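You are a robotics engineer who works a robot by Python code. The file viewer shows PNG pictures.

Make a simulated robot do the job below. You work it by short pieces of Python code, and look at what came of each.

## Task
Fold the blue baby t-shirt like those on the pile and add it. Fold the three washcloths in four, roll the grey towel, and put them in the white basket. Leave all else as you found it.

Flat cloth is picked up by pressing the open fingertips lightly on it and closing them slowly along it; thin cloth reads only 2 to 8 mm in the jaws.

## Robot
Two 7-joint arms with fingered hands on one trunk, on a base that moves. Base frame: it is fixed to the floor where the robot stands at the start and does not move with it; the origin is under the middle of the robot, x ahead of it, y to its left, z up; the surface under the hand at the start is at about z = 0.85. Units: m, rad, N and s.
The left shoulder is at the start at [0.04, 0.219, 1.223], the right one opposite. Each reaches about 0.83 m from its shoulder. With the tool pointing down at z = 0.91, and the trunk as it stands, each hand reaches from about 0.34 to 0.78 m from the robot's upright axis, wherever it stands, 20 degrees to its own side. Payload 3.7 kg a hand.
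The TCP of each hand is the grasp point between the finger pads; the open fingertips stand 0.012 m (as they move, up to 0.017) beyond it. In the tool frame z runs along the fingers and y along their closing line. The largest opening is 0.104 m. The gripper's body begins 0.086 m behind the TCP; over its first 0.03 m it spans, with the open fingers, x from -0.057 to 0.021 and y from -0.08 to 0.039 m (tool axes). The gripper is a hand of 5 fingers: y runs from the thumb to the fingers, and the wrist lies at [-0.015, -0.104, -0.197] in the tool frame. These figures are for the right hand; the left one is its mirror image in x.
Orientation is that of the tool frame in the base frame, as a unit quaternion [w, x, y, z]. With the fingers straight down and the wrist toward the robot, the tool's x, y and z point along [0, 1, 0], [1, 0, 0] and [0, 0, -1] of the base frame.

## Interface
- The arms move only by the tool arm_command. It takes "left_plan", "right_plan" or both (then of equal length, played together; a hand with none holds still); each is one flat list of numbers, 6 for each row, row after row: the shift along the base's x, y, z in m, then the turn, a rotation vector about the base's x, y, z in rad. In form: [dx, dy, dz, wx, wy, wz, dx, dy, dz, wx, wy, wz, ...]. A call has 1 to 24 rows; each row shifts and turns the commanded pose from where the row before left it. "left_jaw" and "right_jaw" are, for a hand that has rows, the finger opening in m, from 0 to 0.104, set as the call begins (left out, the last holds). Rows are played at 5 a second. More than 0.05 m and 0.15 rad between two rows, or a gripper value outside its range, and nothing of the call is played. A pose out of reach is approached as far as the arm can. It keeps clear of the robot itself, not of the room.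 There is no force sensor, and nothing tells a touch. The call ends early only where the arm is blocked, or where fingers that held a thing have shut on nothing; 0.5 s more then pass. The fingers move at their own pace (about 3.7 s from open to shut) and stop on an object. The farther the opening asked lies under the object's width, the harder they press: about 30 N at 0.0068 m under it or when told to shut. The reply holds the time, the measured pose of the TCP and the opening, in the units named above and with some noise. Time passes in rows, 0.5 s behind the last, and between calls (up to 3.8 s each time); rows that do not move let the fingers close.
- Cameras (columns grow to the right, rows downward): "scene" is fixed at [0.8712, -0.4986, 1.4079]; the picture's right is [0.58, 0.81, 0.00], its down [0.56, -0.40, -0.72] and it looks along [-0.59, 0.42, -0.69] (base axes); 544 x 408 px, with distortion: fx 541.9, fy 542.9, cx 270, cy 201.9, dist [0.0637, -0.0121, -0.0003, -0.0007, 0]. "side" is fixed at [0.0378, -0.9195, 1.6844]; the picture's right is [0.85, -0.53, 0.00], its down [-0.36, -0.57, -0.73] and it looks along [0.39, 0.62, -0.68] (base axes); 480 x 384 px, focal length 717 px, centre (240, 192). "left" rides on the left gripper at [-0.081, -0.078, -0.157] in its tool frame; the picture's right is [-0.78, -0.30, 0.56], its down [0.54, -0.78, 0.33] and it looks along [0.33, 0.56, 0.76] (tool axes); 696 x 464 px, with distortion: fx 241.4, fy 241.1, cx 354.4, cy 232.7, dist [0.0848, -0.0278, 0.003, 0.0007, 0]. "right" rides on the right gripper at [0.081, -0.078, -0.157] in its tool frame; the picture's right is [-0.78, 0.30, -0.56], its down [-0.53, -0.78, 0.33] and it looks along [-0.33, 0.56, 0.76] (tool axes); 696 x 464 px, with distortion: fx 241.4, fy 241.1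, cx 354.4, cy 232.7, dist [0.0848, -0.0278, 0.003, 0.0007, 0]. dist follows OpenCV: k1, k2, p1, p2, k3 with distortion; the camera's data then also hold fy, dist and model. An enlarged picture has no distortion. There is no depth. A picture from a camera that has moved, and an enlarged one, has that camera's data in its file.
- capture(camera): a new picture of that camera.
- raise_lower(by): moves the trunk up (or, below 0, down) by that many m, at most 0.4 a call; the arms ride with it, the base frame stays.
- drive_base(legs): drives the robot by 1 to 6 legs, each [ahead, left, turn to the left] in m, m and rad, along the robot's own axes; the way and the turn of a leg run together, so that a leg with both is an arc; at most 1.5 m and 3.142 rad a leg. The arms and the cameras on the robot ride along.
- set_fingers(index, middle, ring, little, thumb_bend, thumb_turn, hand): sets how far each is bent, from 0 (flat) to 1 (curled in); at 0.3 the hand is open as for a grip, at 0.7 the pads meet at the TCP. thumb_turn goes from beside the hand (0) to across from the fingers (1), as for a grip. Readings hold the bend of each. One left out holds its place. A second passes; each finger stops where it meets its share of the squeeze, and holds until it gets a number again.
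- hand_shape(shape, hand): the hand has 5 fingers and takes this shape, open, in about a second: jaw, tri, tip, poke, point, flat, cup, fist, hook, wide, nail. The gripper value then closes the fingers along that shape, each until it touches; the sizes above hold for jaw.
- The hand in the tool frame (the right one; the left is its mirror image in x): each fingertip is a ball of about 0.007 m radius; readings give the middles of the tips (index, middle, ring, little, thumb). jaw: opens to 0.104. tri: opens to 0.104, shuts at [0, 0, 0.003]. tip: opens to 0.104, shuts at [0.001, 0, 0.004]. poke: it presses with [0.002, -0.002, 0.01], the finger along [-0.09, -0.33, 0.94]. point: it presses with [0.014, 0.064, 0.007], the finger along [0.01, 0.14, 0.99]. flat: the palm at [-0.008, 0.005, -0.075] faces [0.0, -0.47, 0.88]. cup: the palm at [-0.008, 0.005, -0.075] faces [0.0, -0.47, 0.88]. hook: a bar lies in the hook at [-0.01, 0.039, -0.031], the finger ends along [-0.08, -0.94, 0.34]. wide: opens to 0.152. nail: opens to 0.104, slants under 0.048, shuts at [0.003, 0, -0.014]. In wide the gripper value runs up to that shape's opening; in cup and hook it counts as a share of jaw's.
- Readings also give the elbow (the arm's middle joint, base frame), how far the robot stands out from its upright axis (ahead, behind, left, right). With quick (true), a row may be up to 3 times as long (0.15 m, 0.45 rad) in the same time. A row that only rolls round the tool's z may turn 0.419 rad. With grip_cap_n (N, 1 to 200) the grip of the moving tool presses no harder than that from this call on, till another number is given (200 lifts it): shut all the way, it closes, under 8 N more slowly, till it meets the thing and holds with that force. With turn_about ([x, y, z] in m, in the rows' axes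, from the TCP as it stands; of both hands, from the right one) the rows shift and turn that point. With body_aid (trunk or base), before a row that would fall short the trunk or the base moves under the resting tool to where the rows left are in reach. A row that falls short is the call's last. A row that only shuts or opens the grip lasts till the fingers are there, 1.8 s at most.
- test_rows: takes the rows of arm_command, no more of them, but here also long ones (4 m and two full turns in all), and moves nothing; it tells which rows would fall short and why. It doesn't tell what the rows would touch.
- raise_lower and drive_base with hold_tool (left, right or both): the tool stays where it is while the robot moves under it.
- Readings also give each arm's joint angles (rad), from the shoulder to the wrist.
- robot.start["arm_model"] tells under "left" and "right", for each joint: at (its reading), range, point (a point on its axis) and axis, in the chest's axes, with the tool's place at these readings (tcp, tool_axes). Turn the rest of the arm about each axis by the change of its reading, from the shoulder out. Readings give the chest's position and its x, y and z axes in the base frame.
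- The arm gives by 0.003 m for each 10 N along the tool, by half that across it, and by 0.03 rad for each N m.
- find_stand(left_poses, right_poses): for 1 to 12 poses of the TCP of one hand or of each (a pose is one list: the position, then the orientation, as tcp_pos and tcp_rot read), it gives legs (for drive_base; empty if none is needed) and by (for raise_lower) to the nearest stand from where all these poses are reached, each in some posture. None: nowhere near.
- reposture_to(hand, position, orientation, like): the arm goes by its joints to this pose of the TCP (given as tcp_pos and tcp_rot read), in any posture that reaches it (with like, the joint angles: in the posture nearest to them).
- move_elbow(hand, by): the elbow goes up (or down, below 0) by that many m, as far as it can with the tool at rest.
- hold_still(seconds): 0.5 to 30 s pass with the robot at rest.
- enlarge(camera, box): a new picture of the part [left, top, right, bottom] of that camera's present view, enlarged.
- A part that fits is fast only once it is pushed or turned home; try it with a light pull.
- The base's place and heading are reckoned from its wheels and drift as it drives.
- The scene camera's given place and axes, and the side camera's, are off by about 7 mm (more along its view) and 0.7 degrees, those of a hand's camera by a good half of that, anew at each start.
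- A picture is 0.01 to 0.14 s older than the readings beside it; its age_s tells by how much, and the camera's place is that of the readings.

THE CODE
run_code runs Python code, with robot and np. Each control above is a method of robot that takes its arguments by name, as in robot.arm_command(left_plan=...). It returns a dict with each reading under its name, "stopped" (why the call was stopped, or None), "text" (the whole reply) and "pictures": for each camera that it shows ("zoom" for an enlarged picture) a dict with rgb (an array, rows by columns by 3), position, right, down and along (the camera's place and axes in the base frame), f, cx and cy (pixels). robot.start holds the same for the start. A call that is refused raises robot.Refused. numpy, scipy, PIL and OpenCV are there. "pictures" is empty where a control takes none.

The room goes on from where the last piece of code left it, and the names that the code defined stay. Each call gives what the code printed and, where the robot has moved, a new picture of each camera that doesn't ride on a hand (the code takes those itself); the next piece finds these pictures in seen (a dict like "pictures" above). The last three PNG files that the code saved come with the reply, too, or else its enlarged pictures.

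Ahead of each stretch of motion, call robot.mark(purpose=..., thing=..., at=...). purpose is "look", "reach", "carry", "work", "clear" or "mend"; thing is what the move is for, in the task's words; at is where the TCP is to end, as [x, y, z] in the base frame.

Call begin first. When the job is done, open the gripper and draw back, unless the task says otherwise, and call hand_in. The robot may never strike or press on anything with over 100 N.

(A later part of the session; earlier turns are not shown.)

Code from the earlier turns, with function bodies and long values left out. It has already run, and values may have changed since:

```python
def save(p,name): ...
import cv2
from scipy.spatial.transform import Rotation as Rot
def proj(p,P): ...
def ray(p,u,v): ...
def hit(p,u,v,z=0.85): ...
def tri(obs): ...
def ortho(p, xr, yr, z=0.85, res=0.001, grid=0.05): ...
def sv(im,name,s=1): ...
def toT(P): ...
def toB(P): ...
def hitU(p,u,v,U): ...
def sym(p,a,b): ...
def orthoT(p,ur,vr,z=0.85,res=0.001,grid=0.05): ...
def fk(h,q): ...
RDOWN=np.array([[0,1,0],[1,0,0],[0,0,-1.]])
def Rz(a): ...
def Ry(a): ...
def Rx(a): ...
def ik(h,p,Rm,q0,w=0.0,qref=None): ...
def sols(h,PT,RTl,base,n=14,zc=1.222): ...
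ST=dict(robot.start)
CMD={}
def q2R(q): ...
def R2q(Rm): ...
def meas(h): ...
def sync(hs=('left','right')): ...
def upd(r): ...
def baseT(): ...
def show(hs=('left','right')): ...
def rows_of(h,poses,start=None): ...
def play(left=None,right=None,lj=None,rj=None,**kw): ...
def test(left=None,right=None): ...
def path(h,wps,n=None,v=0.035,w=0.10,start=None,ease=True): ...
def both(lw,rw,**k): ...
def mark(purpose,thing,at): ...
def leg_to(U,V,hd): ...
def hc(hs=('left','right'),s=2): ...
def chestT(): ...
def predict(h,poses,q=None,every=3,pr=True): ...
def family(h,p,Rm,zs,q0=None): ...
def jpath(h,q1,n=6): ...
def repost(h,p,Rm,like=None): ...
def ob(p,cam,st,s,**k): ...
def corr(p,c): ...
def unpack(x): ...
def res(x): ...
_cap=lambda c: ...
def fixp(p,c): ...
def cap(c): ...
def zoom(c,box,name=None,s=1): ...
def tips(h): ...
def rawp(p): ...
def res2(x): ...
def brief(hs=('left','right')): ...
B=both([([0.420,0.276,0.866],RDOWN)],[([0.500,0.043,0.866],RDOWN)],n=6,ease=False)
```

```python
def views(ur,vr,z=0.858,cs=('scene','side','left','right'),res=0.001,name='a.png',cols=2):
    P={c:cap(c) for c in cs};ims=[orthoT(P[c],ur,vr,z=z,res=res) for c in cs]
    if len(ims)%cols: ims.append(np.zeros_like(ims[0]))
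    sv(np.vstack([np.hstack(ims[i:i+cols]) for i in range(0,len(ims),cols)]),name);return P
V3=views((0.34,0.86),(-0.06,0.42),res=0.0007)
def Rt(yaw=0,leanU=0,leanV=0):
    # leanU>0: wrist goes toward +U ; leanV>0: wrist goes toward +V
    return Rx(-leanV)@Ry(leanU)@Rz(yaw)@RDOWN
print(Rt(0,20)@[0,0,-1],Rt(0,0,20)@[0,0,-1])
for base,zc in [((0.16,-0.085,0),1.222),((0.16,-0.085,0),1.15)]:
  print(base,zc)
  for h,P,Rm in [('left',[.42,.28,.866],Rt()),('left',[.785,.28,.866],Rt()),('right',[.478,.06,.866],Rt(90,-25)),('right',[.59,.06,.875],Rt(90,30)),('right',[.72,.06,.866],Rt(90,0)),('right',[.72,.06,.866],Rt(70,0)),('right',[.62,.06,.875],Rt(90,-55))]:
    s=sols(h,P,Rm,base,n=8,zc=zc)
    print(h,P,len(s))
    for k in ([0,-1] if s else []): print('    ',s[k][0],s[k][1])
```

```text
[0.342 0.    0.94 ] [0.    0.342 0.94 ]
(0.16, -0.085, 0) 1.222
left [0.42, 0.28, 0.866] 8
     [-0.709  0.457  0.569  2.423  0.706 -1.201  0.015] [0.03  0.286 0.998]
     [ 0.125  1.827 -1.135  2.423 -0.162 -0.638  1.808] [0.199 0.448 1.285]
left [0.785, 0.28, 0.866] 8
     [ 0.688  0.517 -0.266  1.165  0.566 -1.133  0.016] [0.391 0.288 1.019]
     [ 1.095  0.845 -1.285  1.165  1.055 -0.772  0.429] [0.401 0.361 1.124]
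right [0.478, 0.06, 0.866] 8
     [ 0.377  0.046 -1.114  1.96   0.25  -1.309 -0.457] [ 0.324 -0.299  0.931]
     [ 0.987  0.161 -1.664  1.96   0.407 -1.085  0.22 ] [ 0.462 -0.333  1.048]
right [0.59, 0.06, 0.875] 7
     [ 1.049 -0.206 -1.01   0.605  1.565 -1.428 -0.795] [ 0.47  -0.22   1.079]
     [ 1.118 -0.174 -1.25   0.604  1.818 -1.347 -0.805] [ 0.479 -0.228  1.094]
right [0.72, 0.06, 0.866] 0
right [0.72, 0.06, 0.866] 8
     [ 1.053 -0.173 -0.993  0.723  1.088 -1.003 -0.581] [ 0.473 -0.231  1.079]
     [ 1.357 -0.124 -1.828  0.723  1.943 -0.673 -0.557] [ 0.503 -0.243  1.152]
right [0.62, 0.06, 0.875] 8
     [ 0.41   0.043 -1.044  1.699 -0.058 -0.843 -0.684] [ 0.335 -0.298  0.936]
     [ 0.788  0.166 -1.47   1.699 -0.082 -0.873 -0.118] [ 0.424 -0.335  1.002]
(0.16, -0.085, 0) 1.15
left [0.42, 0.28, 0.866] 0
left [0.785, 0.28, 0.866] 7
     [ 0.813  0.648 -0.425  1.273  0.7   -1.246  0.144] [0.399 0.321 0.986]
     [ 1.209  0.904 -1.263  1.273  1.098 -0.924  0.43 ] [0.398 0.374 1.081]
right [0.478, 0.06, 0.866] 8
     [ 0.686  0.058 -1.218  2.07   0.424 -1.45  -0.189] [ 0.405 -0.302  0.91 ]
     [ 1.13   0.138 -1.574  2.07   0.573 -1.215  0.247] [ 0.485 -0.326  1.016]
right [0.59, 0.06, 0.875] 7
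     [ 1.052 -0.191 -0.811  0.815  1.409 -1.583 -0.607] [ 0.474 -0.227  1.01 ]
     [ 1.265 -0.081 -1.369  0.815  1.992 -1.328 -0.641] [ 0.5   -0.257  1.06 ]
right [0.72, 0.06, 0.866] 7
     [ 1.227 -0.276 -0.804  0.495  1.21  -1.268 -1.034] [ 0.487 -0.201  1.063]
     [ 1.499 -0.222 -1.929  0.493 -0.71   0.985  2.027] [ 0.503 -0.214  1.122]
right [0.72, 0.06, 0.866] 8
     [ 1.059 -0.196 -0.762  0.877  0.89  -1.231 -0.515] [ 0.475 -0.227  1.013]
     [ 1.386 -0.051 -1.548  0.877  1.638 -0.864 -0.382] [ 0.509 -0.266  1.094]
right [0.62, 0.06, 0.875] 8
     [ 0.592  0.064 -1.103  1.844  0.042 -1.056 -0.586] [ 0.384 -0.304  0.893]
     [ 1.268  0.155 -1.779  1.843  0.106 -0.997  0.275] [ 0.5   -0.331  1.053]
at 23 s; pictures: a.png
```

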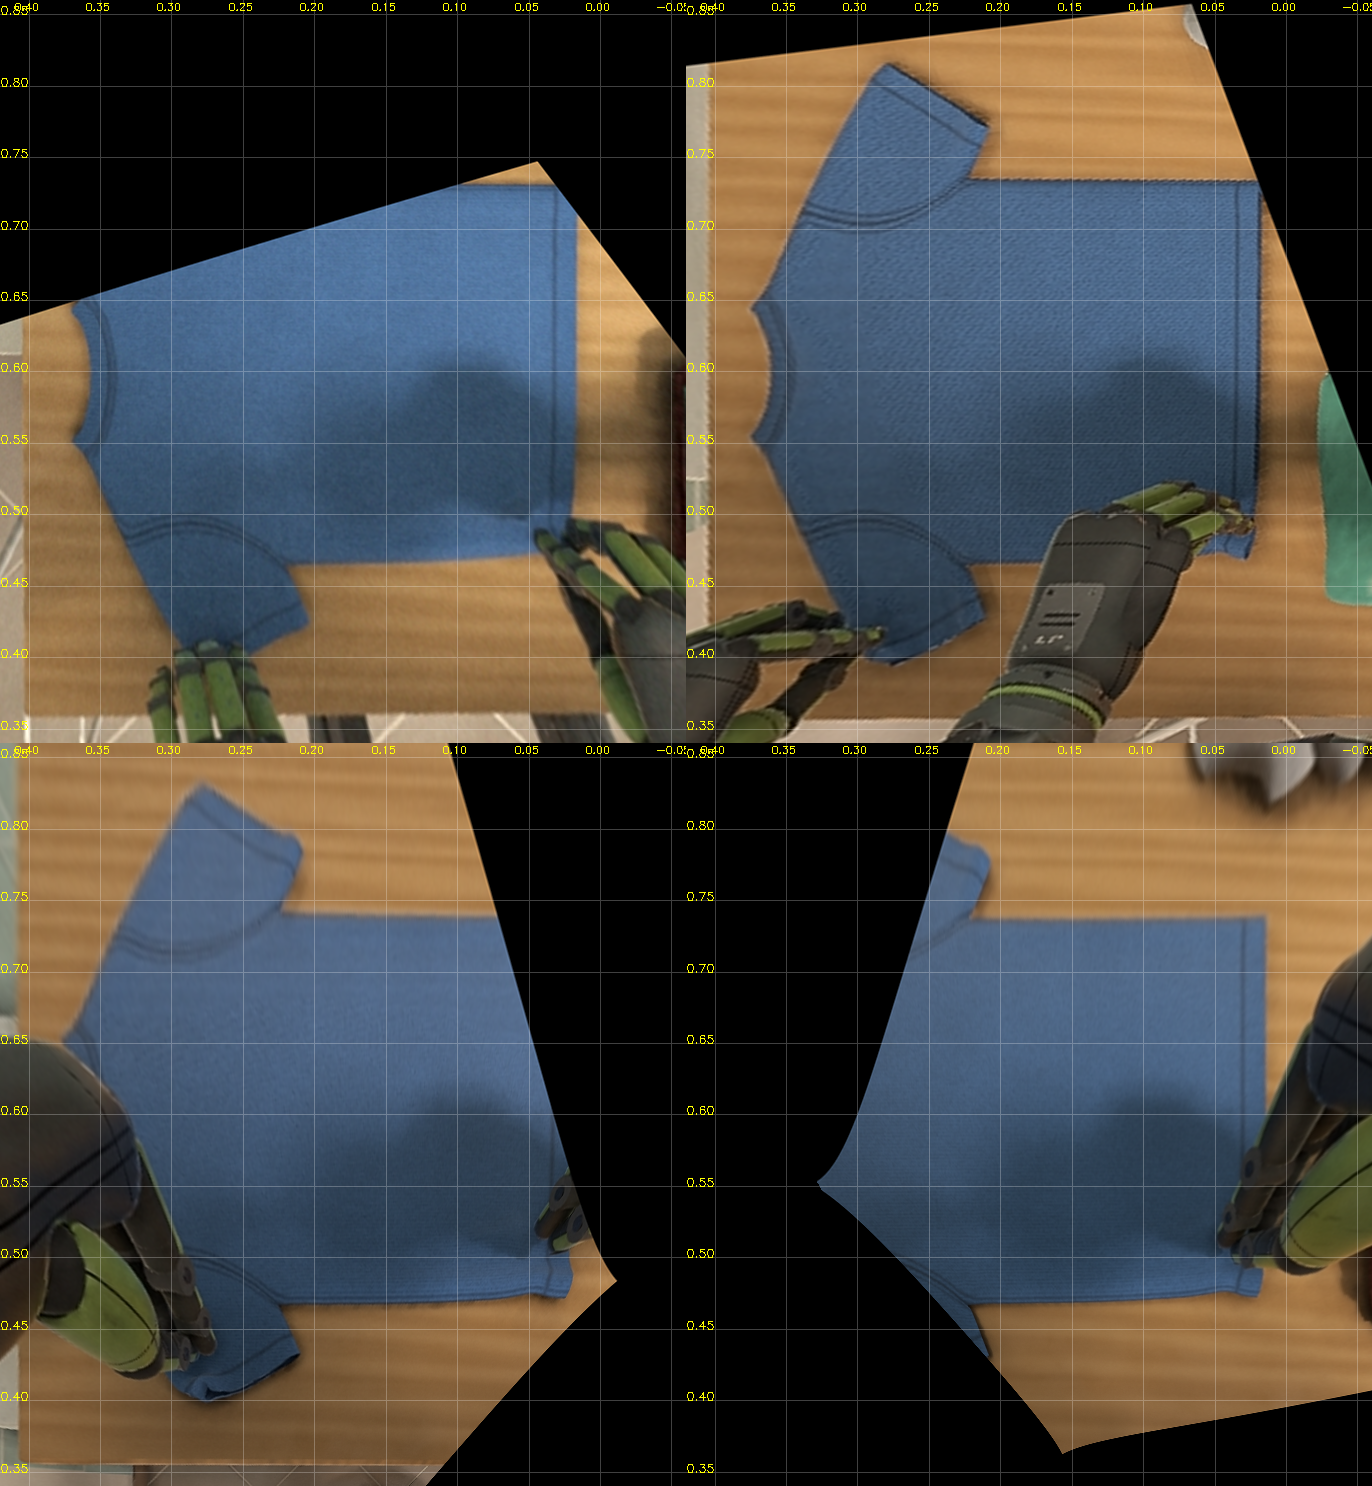

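```python
show()
def predictB(h,poses,dB,q=None,every=3):
    # poses in table frame while the base has been shifted by dB
    return predict(h,[(np.array(p)-np.array(dB),Rm) for p,Rm in poses],q=q,every=every)
pl=CMD['left'][0];pr=CMD['right'][0]
ql=predict('left',[(pl-np.array([t,0,0]),RDOWN) for t in np.linspace(0,.08,5)],every=2)
qr=predict('right',[(pr-np.array([t,0,0]),RDOWN) for t in np.linspace(0,.08,5)],every=2)
print('add 0.08 to U below')
ql=predictB('left',path('left',[([.43,.278,.866],RDOWN),([.47,.278,.94],RDOWN),([.53,.278,.955],RDOWN),([.62,.278,.88],RDOWN),([.77,.278,.88],RDOWN)]),[.08,0,0],q=ql)
qr=predictB('right',path('right',[([.49,.05,.91],Rt(45,-10)),([.48,.06,.866],Rt(90,-25)),([.53,.06,.92],Rt(90,0)),([.585,.06,.875],Rt(90,30)),([.72,.06,.866],Rt(75,0))]),[.08,0,0],q=qr)
```

```text
left p [0.424, 0.2754, 0.8879] err [-0.  -0.6 -0.1] rot [-0.1 -0.1  0.3] open 0.0 elbow [0.048 0.32  0.975] q [-0.361, 0.597, 0.382, 2.313, 0.648, -1.37, 0.159] bend [0.68, 0.71, 0.71, 0.71, 0.7, 1.0]
right p [0.5022, 0.0431, 0.884] err [ 0.2  0.1 -0. ] rot [0.  0.1 0.2] open 0.0 elbow [ 0.407 -0.268  1.085] q [1.121, -0.045, -1.593, 1.62, 0.478, -1.641, 1.634] bend [0.67, 0.71, 0.71, 0.71, 0.7, 1.0]
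t 22.1 base [ 0.079 -0.085  0.074] chest z 1.2223
0 [0.424 0.276 0.888] elb [0.051 0.325 0.973] q [-0.35  0.6   0.37  2.31  0.64 -1.38  0.16] e 0.0000
2 [0.384 0.276 0.888] elb [0.006 0.312 0.981] q [-0.52  0.55  0.49  2.41  0.68 -1.34  0.12] e 0.0000
4 [0.344 0.276 0.888] elb [-0.039  0.293  0.995] q [-0.68  0.47  0.6   2.48  0.73 -1.29  0.05] e 0.0014
0 [0.502 0.043 0.884] elb [ 0.407 -0.265  1.085] q [ 1.12 -0.04 -1.59  1.62  0.48 -1.64  1.64] e 0.0000
2 [0.462 0.043 0.884] elb [ 0.402 -0.262  1.076] q [ 1.09 -0.05 -1.62  1.73  0.45 -1.74  1.71] e 0.0000
4 [0.422 0.043 0.884] elb [ 0.396 -0.255  1.067] q [ 1.05 -0.07 -1.66  1.82  0.43 -1.83  1.79] e 0.0000
add 0.08 to U below
0 [0.349 0.278 0.867] elb [-0.039  0.286  0.99 ] q [-0.67  0.45  0.55  2.43  0.68 -1.23  0.02] e 0.0000
3 [0.385 0.278 0.935] elb [0.027 0.337 0.991] q [-0.46  0.64  0.57  2.48  0.79 -1.48  0.2 ] e 0.0000
6 [0.475 0.278 0.942] elb [0.125 0.363 0.994] q [-0.07  0.76  0.26  2.24  0.73 -1.51  0.29] e 0.0000
9 [0.557 0.278 0.88 ] elb [0.18  0.334 0.977] q [ 0.15  0.66  0.01  1.89  0.59 -1.34  0.19] e 0.0000
12 [0.644 0.278 0.88 ] elb [0.26  0.309 0.99 ] q [ 0.46  0.57 -0.13  1.54  0.55 -1.29  0.09] e 0.0000
14 [0.69  0.278 0.88 ] elb [0.301 0.291 1.006] q [ 0.62  0.51 -0.19  1.31  0.52 -1.23  0.03] e 0.0000
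0 [0.421 0.043 0.888] elb [ 0.398 -0.258  1.07 ] q [ 1.07 -0.06 -1.66  1.85  0.43 -1.81  1.76] e 0.0000
3 [0.418 0.045 0.898] elb [ 0.407 -0.271  1.084] q [ 1.12 -0.02 -1.7   1.93  0.42 -1.72  1.65] e 0.0000
6 [0.415 0.047 0.906] elb [ 0.415 -0.285  1.1  ] q [ 1.18  0.02 -1.73  2.    0.41 -1.6   1.52] e 0.0000
9 [0.411 0.049 0.91 ] elb [ 0.422 -0.3    1.118] q [ 1.24  0.07 -1.78  2.04  0.41 -1.44  1.36] e 0.0000
12 [0.407 0.053 0.904] elb [ 0.428 -0.31   1.137] q [ 1.31  0.1  -1.86  2.06  0.4  -1.23  1.17] e 0.0000
15 [0.403 0.057 0.882] elb [ 0.434 -0.302  1.159] q [ 1.39  0.07 -1.99  2.01  0.38 -1.02  0.93] e 0.0000
18 [0.4   0.06  0.866] elb [ 0.436 -0.29   1.172] q [ 1.44  0.03 -2.07  1.97  0.39 -0.89  0.79] e 0.0000
21 [0.425 0.06  0.901] elb [ 0.44  -0.299  1.237] q [ 1.64  0.06 -2.07  1.87  0.86 -0.56  0.62] e 0.0000
24 [0.46  0.06  0.916] elb [ 0.439 -0.319  1.197] q [ 1.5   0.13 -1.85  1.54  1.79 -0.66 -0.27] e 0.0000
27 [0.485 0.06  0.888] elb [ 0.426 -0.283  1.131] q [ 1.28  0.01 -1.67  1.04  2.13 -1.03 -0.67] e 0.0000
30 [0.517 0.06  0.873] elb [ 0.416 -0.234  1.119] q [ 1.23 -0.14 -1.61  0.63  2.21 -1.22 -0.85] e 0.0000
33 [0.561 0.06  0.869] elb [ 0.414 -0.216  1.127] q [ 1.26 -0.2  -1.62  0.48  2.18 -1.16 -0.9 ] e 0.0000
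36 [0.61  0.06  0.866] elb [ 0.421 -0.23   1.138] q [ 1.3  -0.15 -1.68  0.59  2.07 -0.93 -0.81] e 0.0000
38 [0.64  0.06  0.866] elb [ 0.426 -0.241  1.147] q [ 1.33 -0.12 -1.76  0.7   1.96 -0.74 -0.7 ] e 0.0000
at 23 s; pictures: none, as the robot has not moved
```

```python
mark('mend','blue baby t-shirt',[0.482,0.066,0.868])
upd(robot.hand_shape(shape='tip',hand='right'));print(ST['right_fingertips'])
B=both([([0.43,0.272,0.892],RDOWN),([0.432,0.272,0.882],RDOWN)],[([0.495,0.055,0.905],Rt(40,-8)),([0.478,0.066,0.888],Rt(90,-25))],w=0.12)
print(len(B['left']),test(**B))
play(**B,lj=0.042,rj=0.046);show();print(tips('left'),tips('right'),ST['right_fingertips'],sep='\n')
zl=zoom('left',[280,160,500,360],'a.png');zr=zoom('right',[210,160,430,360],'b.png')
```

```text
[[0.0008, 0.0573, 0.0037], [-0.0095, -0.0048, -0.0462], [-0.0252, -0.0077, -0.0517], [-0.0363, -0.0094, -0.0579], [-0.0014, -0.0582, 0.002]]
16 every row is in reach
left p [0.4325, 0.2717, 0.8821] err [ 0.5 -0.3  0.1] rot [-0.1 -0.1  0.3] open 0.042 elbow [0.056 0.319 0.971] q [-0.33, 0.595, 0.344, 2.29, 0.625, -1.365, 0.168] bend [0.54, 0.54, 0.54, 0.54, 0.53, 1.0]
right p [0.4781, 0.0656, 0.8876] err [ 0.1 -0.4 -0.4] rot [-19.8 -19.5  88.5] open 0.0456 elbow [ 0.437 -0.312  1.182] q [1.47, 0.087, -1.962, 1.787, 0.634, -0.721, 0.485] bend [0.52, 0.93, 0.95, 0.96, 0.53, 1.0]
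t 27.9 base [ 0.079 -0.085  0.074] chest z 1.2212
[[0.46  0.266 0.878]
 [0.461 0.283 0.878]
 [0.46  0.3   0.882]
 [0.463 0.315 0.894]
 [0.404 0.272 0.88 ]]
[[0.48  0.095 0.883]
 [0.467 0.062 0.934]
 [0.477 0.059 0.948]
 [0.485 0.058 0.959]
 [0.479 0.035 0.885]]
[[0.0003, 0.0296, 0.0044], [-0.0094, -0.0036, -0.0467], [-0.0247, -0.007, -0.055], [-0.0369, -0.0077, -0.0617], [0.0, -0.0308, 0.003]]
at 28 s; pictures: scene, side, a.png, b.png
```

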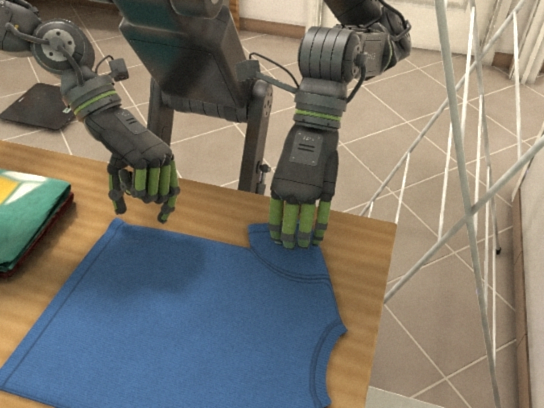

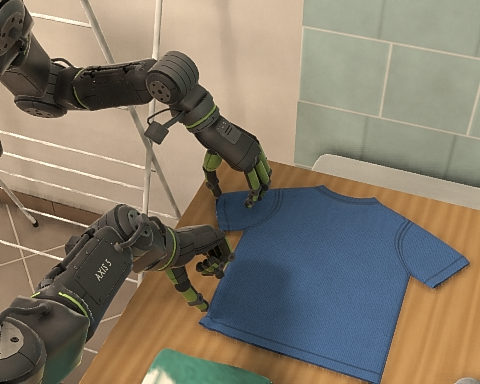

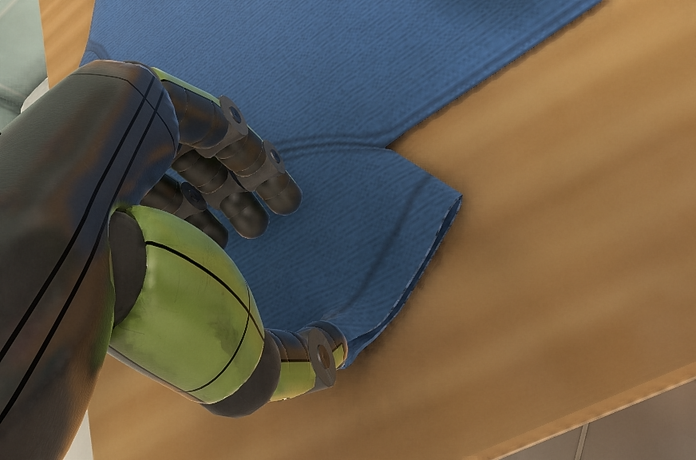

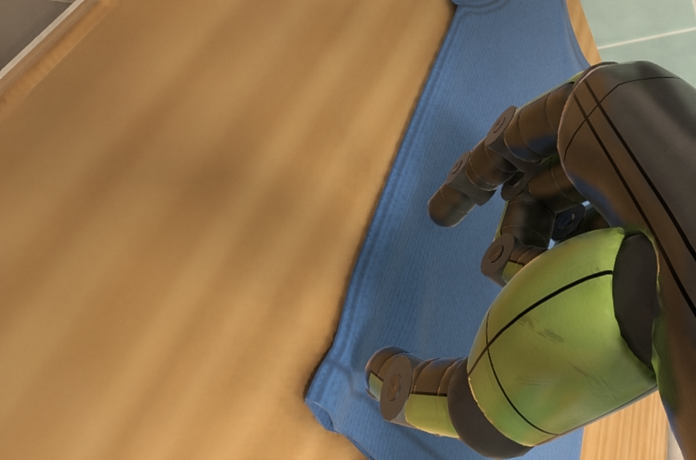

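```python
def draw(p,pts,name,s=1,col=(255,0,0)):
    im=p['rgb'].copy()
    for X in pts:
        uv=proj(p,toB(X))
        if np.all(np.isfinite(uv)): cv2.circle(im,(int(uv[0]),int(uv[1])),4,col,1)
    sv(im,name,s)
RL=Rt(0,-2);RR=Rt(90,-25,-1.6)
play(**both([([0.432,0.273,0.866],RL)],[([0.480,0.066,0.865],RR)],n=5));brief()
zl=zoom('left',[280,160,500,360],'a.png');zr=zoom('right',[210,160,430,360],'b.png')
```

```text
left cmd [0.432, 0.273, 0.866] err [-0.7 -0.8  1.6] rot [-0.1  0.2 -0.1] open 0.0429 tipz [0.8641, 0.8645, 0.8683, 0.8804, 0.8637] [0.54, 0.54, 0.54, 0.54, 0.53, 1.0]
right cmd [0.48, 0.066, 0.865] err [-0.7 -0.   1.6] rot [-0.3 -0.  -0.1] open 0.0456 tipz [0.8632, 0.9128, 0.9267, 0.9379, 0.8635] [0.52, 0.93, 0.95, 0.96, 0.53, 1.0]
at 29 s; pictures: scene, side, a.png, b.png
```

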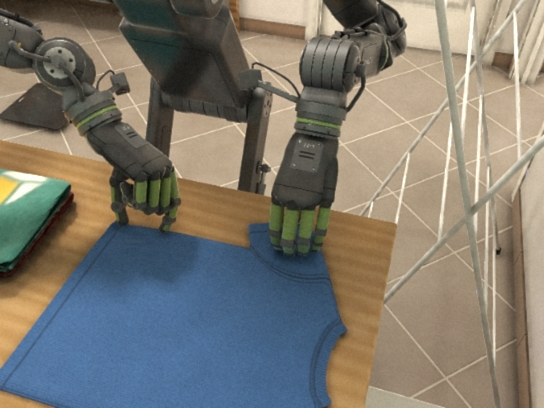

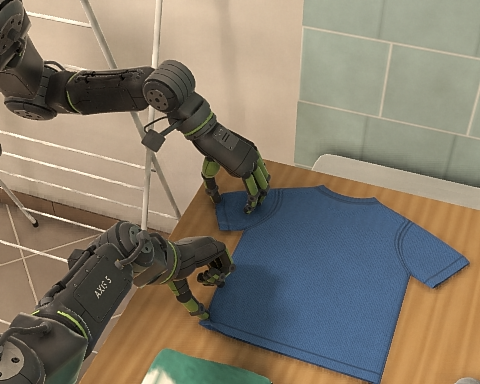

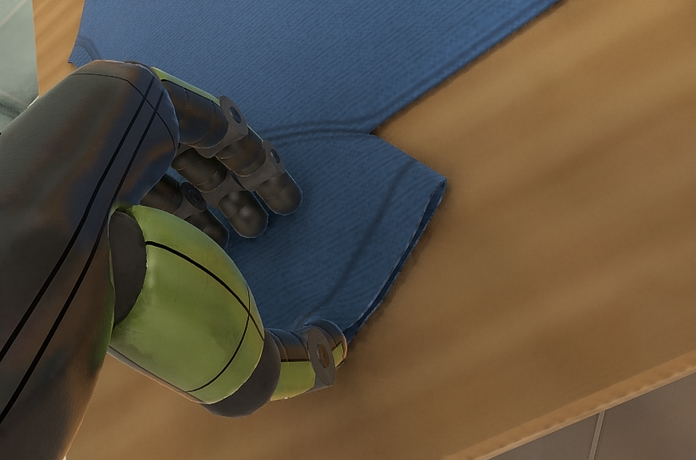

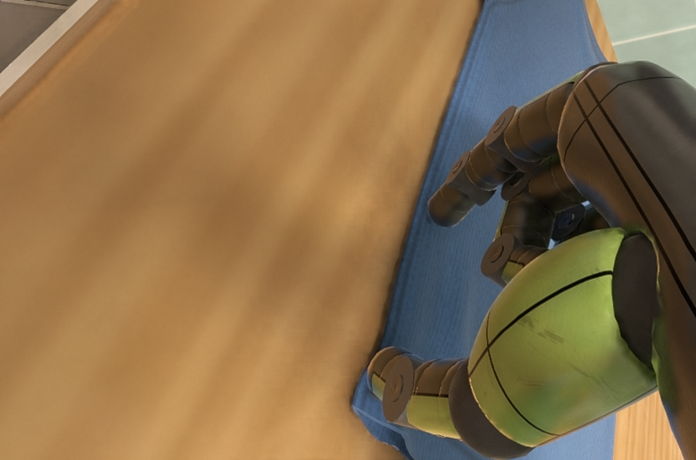

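```python
mark('work','blue baby t-shirt',[0.455,0.273,0.88])
def slide(h,d,n,hold=2):
    p,Rm=CMD[h];o=[(p+np.array(d)*(i+1)/n,Rm) for i in range(n)];return o+[o[-1]]*hold
play(left=slide('left',[0.022,0,0],7,3),right=slide('right',[0,0.024,0],8,2),lj=0,rj=0);brief()
zl=zoom('left',[280,160,500,360],'a.png');zr=zoom('right',[210,160,430,360],'b.png');zs=zoom('side',[170,170,330,350],'c.png',2)
```

```text
left cmd [0.454, 0.273, 0.866] err [0.3 0.3 2.1] rot [-0.1  0.2 -0.1] open 0.0 tipz [0.863, 0.8638, 0.8674, 0.8797, 0.8635] [0.68, 0.7, 0.72, 0.72, 0.7, 1.0]
right cmd [0.48, 0.09, 0.865] err [-0.   0.   0.4] rot [-0.2  0.1  0. ] open 0.0 tipz [0.864, 0.9151, 0.9292, 0.9386, 0.8667] [0.73, 0.95, 0.97, 0.98, 0.7, 1.0]
at 32 s; pictures: scene, side, a.png, b.png, c.png
```

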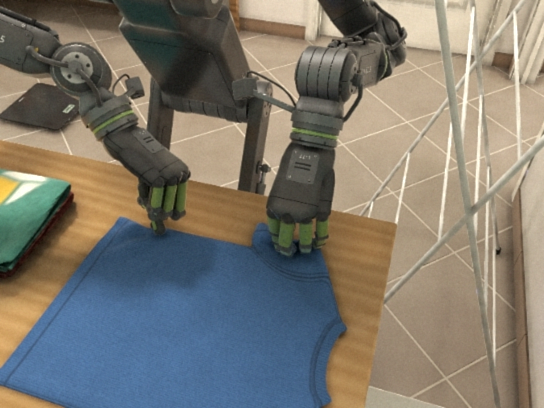

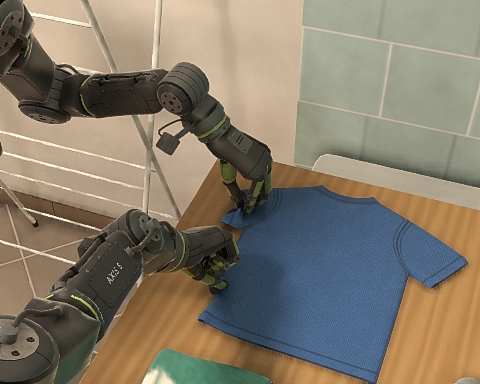

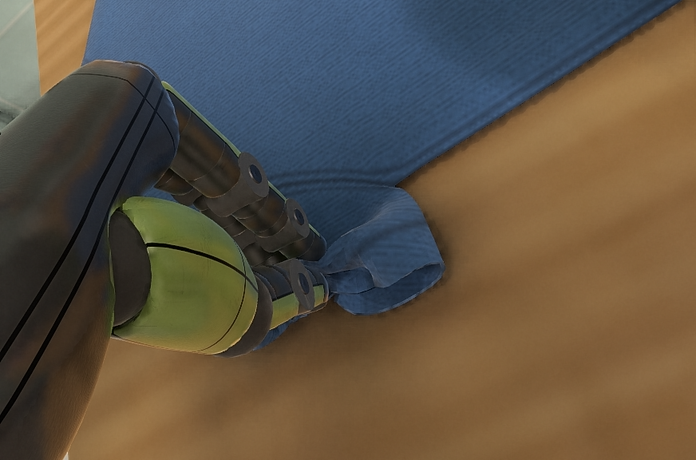

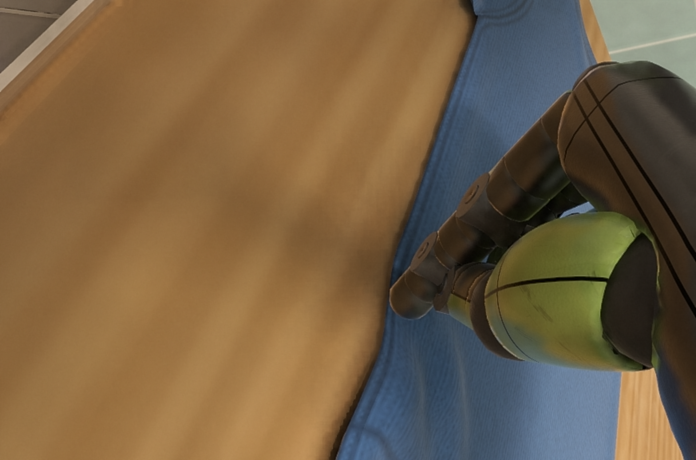

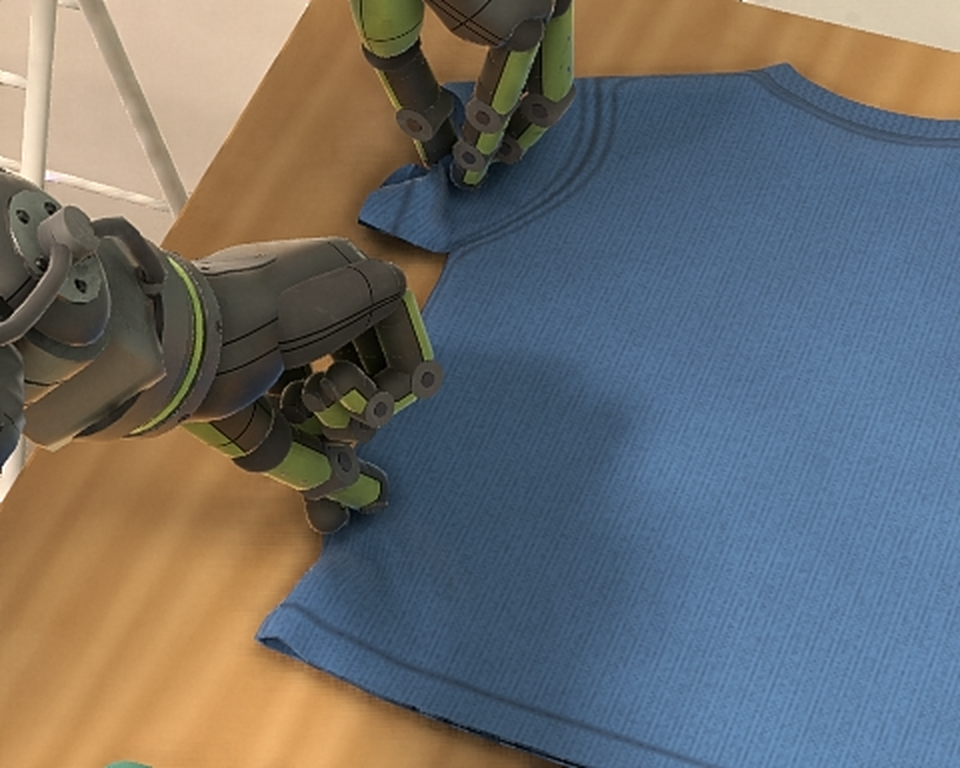

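```python
mark('mend','blue baby t-shirt',[0.482,0.064,0.866])
RR=Rt(90,-2,-2.5)
play(right=path('right',[([0.478,0.08,0.885],Rt(90,-14,-2))]))
upd(robot.hand_shape(shape='jaw',hand='right'))
o=path('right',[([0.480,0.064,0.884],RR)],n=8)+[([0.480,0.064,0.884],RR)]*2
play(right=o,rj=0.05);brief(['right']);print(tips('right'))
zr=zoom('right',[210,160,430,360]);T=tips('right');T[:,2]=0.858;draw(zr,T,'b.png')
```

```text
right cmd [0.48, 0.064, 0.884] err [-0.2  0.  -0. ] rot [-0.1  0.2  0. ] open 0.0498 tipz [0.8807, 0.8815, 0.8863, 0.8988, 0.8799] [0.51, 0.51, 0.5, 0.51, 0.5, 1.0]
[[0.474 0.095 0.881]
 [0.491 0.096 0.881]
 [0.507 0.097 0.886]
 [0.521 0.097 0.899]
 [0.48  0.032 0.88 ]]
at 37 s; pictures: scene, side, b.png
```

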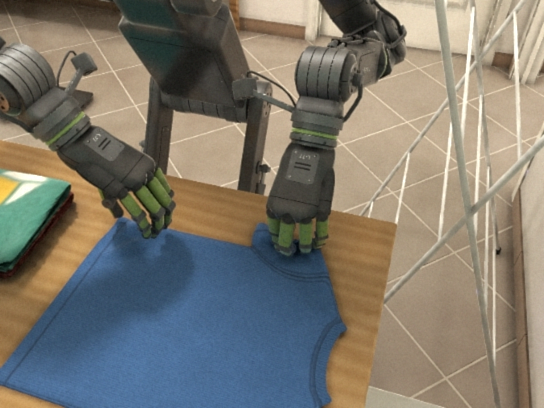

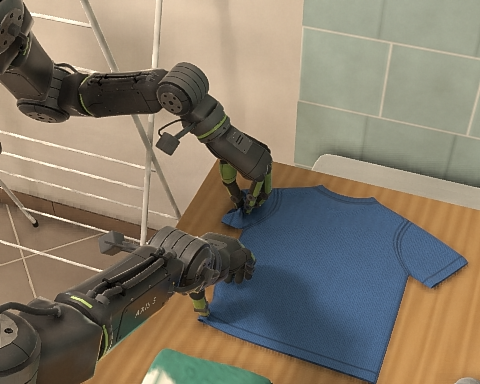

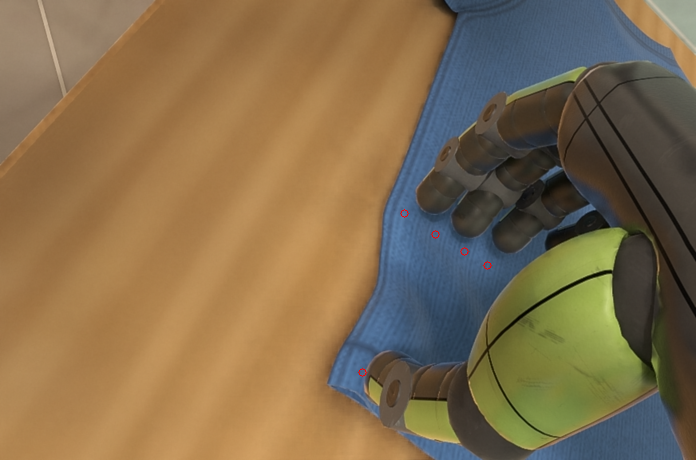

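```python
play(right=path('right',[([0.482,0.067,0.864],RR)],n=4));brief(['right'])
play(right=slide('right',[0,0.0125,0],5,0),rj=0.025);brief(['right'])
zr=zoom('right',[210,160,430,360],'b.png');zs=zoom('scene',[70,170,220,280],'c.png',1.5)
```

```text
right cmd [0.482, 0.067, 0.864] err [0.5 0.4 4.7] rot [-0.3  0.1 -0.1] open 0.051 tipz [0.8653, 0.8661, 0.8709, 0.8834, 0.8646] [0.51, 0.51, 0.5, 0.51, 0.5, 1.0]
right cmd [0.482, 0.0795, 0.864] err [ 0.2 -0.   2.2] rot [ 0.   0.  -0.1] open 0.0129 tipz [0.8634, 0.8636, 0.8658, 0.8807, 0.8658] [0.7, 0.7, 0.69, 0.69, 0.65, 1.0]
at 39 s; pictures: scene, side, b.png, c.png
```

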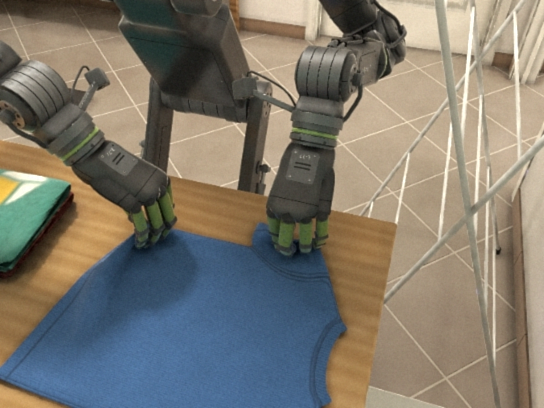

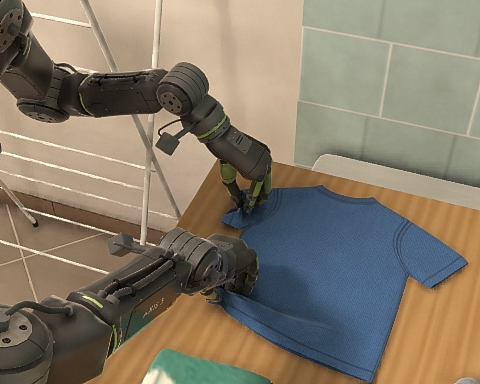

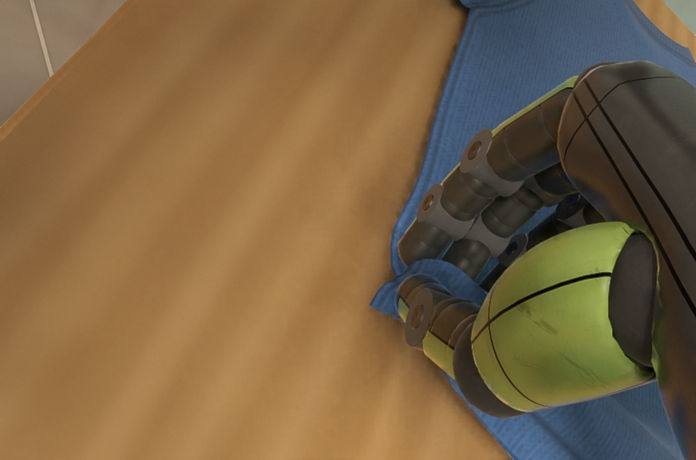

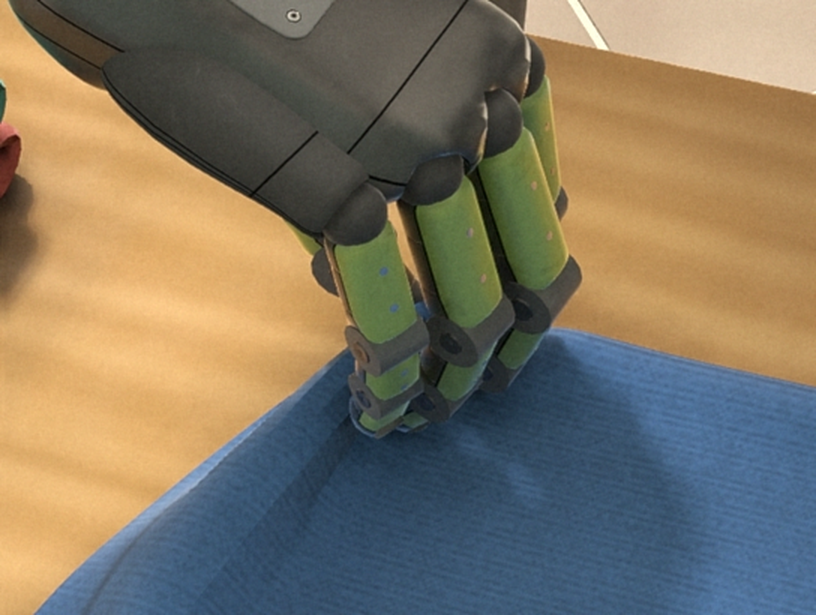

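```python
print(tips('right'))
mark('mend','blue baby t-shirt',[0.482,0.058,0.866])
play(right=slide('right',[0,-0.021,0.0015],8,1),rj=0.052);brief(['right']);print(tips('right'))
zr=zoom('right',[210,160,430,360],'b.png');V3=views((0.40,0.78),(-0.04,0.40),res=0.0007,cs=('scene','side'))
```

```text
[[0.477 0.089 0.863]
 [0.493 0.088 0.864]
 [0.51  0.088 0.866]
 [0.525 0.088 0.881]
 [0.482 0.073 0.866]]
right cmd [0.482, 0.0585, 0.8655] err [0.6 0.9 1.9] rot [ 0.   0.  -0.1] open 0.0282 tipz [0.8643, 0.8641, 0.8694, 0.8816, 0.8668] [0.6, 0.6, 0.64, 0.63, 0.59, 1.0]
[[0.476 0.08  0.864]
 [0.494 0.081 0.864]
 [0.51  0.075 0.869]
 [0.525 0.076 0.882]
 [0.482 0.042 0.867]]
at 42 s; pictures: scene, side, b.png, a.png
```

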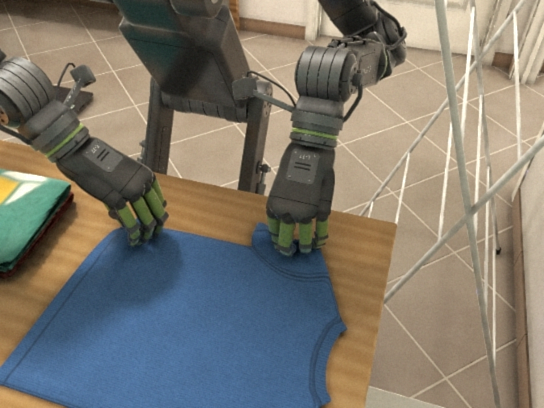

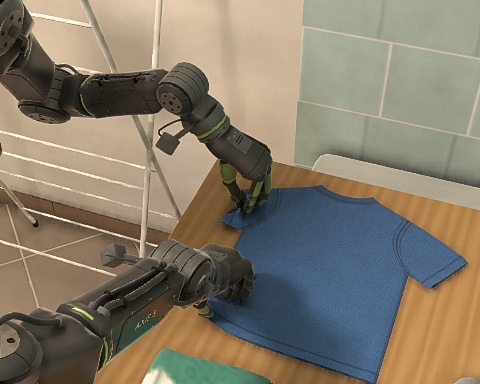

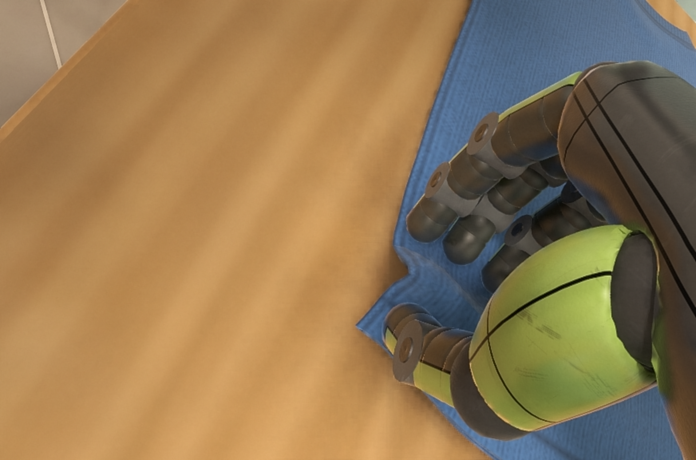

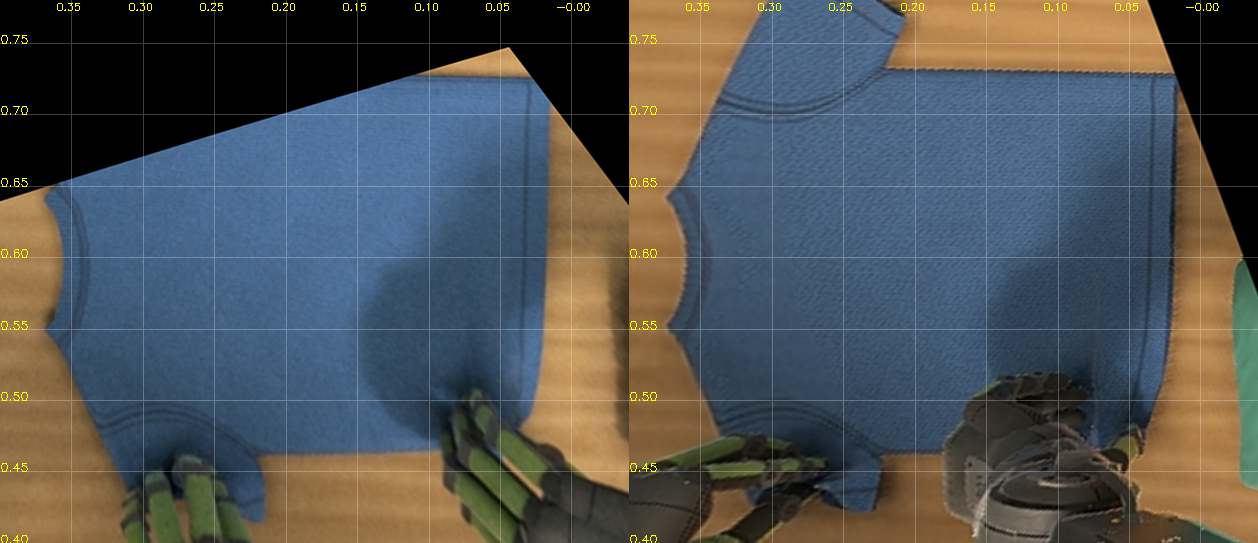

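```python
def Rg(yaw,pitch=-2.0,roll=0):
    # pitch<0: wrist toward the thumb's side (thumb lower); roll about the closing line
    return Rz(yaw)@Ry(pitch)@Rx(roll)@RDOWN
mark('mend','blue baby t-shirt',[0.495,0.055,0.866])
play(right=path('right',[([0.483,0.058,0.880],Rg(87)),([0.495,0.056,0.884],Rg(45))],w=0.13),rj=0.046);brief(['right']);print(tips('right'))
zr=zoom('right',[210,160,430,360]);T=tips('right');T[:,2]=0.858;draw(zr,T,'b.png');V3=views((0.40,0.60),(-0.04,0.2),res=0.0004,cs=('side','right'))
```

```text
right cmd [0.495, 0.056, 0.884] err [ 0.7 -0.2  0.3] rot [ 0.3  0.4 -0.2] open 0.0456 tipz [0.8818, 0.8817, 0.8845, 0.8977, 0.8802] [0.53, 0.52, 0.52, 0.52, 0.52, 1.0]
[[0.513 0.082 0.882]
 [0.524 0.069 0.882]
 [0.537 0.058 0.885]
 [0.549 0.048 0.898]
 [0.474 0.033 0.88 ]]
at 44 s; pictures: scene, side, b.png, a.png
```

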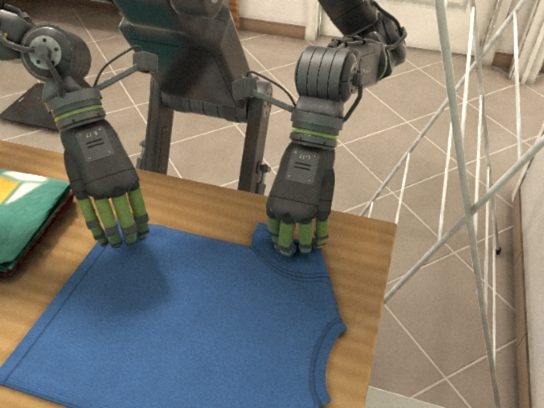

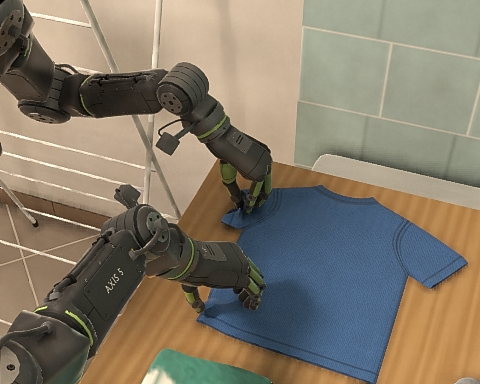

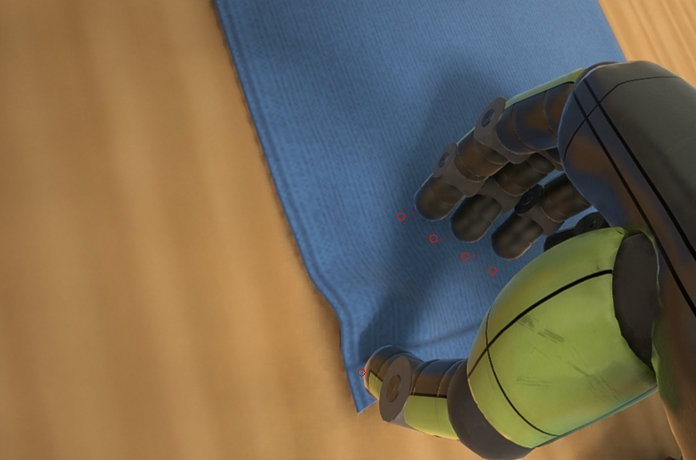

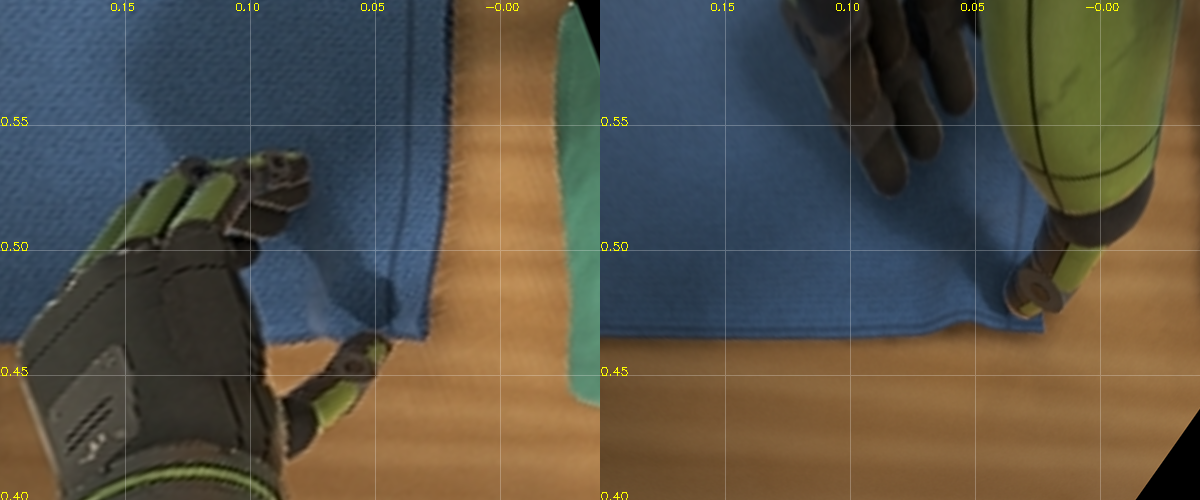

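```python
RR=Rg(52,-1.8);dv=np.array([np.cos(np.radians(52)),np.sin(np.radians(52)),0])
g=np.array([0.473,0.033,0.8655])+0.0265*dv
play(right=path('right',[(g,RR)],n=5),rj=0.039);brief(['right'])
mark('work','blue baby t-shirt',g+0.02*dv+[0,0,0.02])
play(right=slide('right',0.02*dv+[0,0,-0.0005],6,3),rj=0);brief(['right'])
play(**both([(CMD['left'][0]+[0.006,0,0.03],RL)],[(CMD['right'][0]+[0.003,-0.002,0.022],RR)],n=4));brief()
zl=zoom('left',[250,100,560,360],'a.png');zr=zoom('right',[140,100,450,360],'b.png');zs=zoom('side',[170,170,330,350],'c.png',2)
```

```text
right cmd [0.4893, 0.0539, 0.8655] err [0.5 0.1 2. ] rot [-0.2  0.2  0.2] open 0.0378 tipz [0.8635, 0.8648, 0.8686, 0.8791, 0.864] [0.55, 0.55, 0.55, 0.55, 0.54, 1.0]
right cmd [0.5016, 0.0696, 0.865] err [ 0.3 -0.4  2.8] rot [-0.3  0.2  0.2] open 0.0 tipz [0.8633, 0.8638, 0.8671, 0.8799, 0.8645] [0.7, 0.71, 0.72, 0.72, 0.7, 1.0]
left cmd [0.46, 0.273, 0.896] err [-0.2 -1.  -0.2] rot [-0.1  0.2 -0.1] open 0.0 tipz [0.8907, 0.8915, 0.8951, 0.9074, 0.8912] [0.68, 0.7, 0.72, 0.72, 0.7, 1.0]
right cmd [0.5046, 0.0676, 0.887] err [ 0.3 -0.   0.1] rot [-0.3  0.2  0. ] open 0.0 tipz [0.8828, 0.8845, 0.8864, 0.8992, 0.8838] [0.69, 0.71, 0.72, 0.72, 0.69, 1.0]
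at 49 s; pictures: scene, side, a.png, b.png, c.png
```

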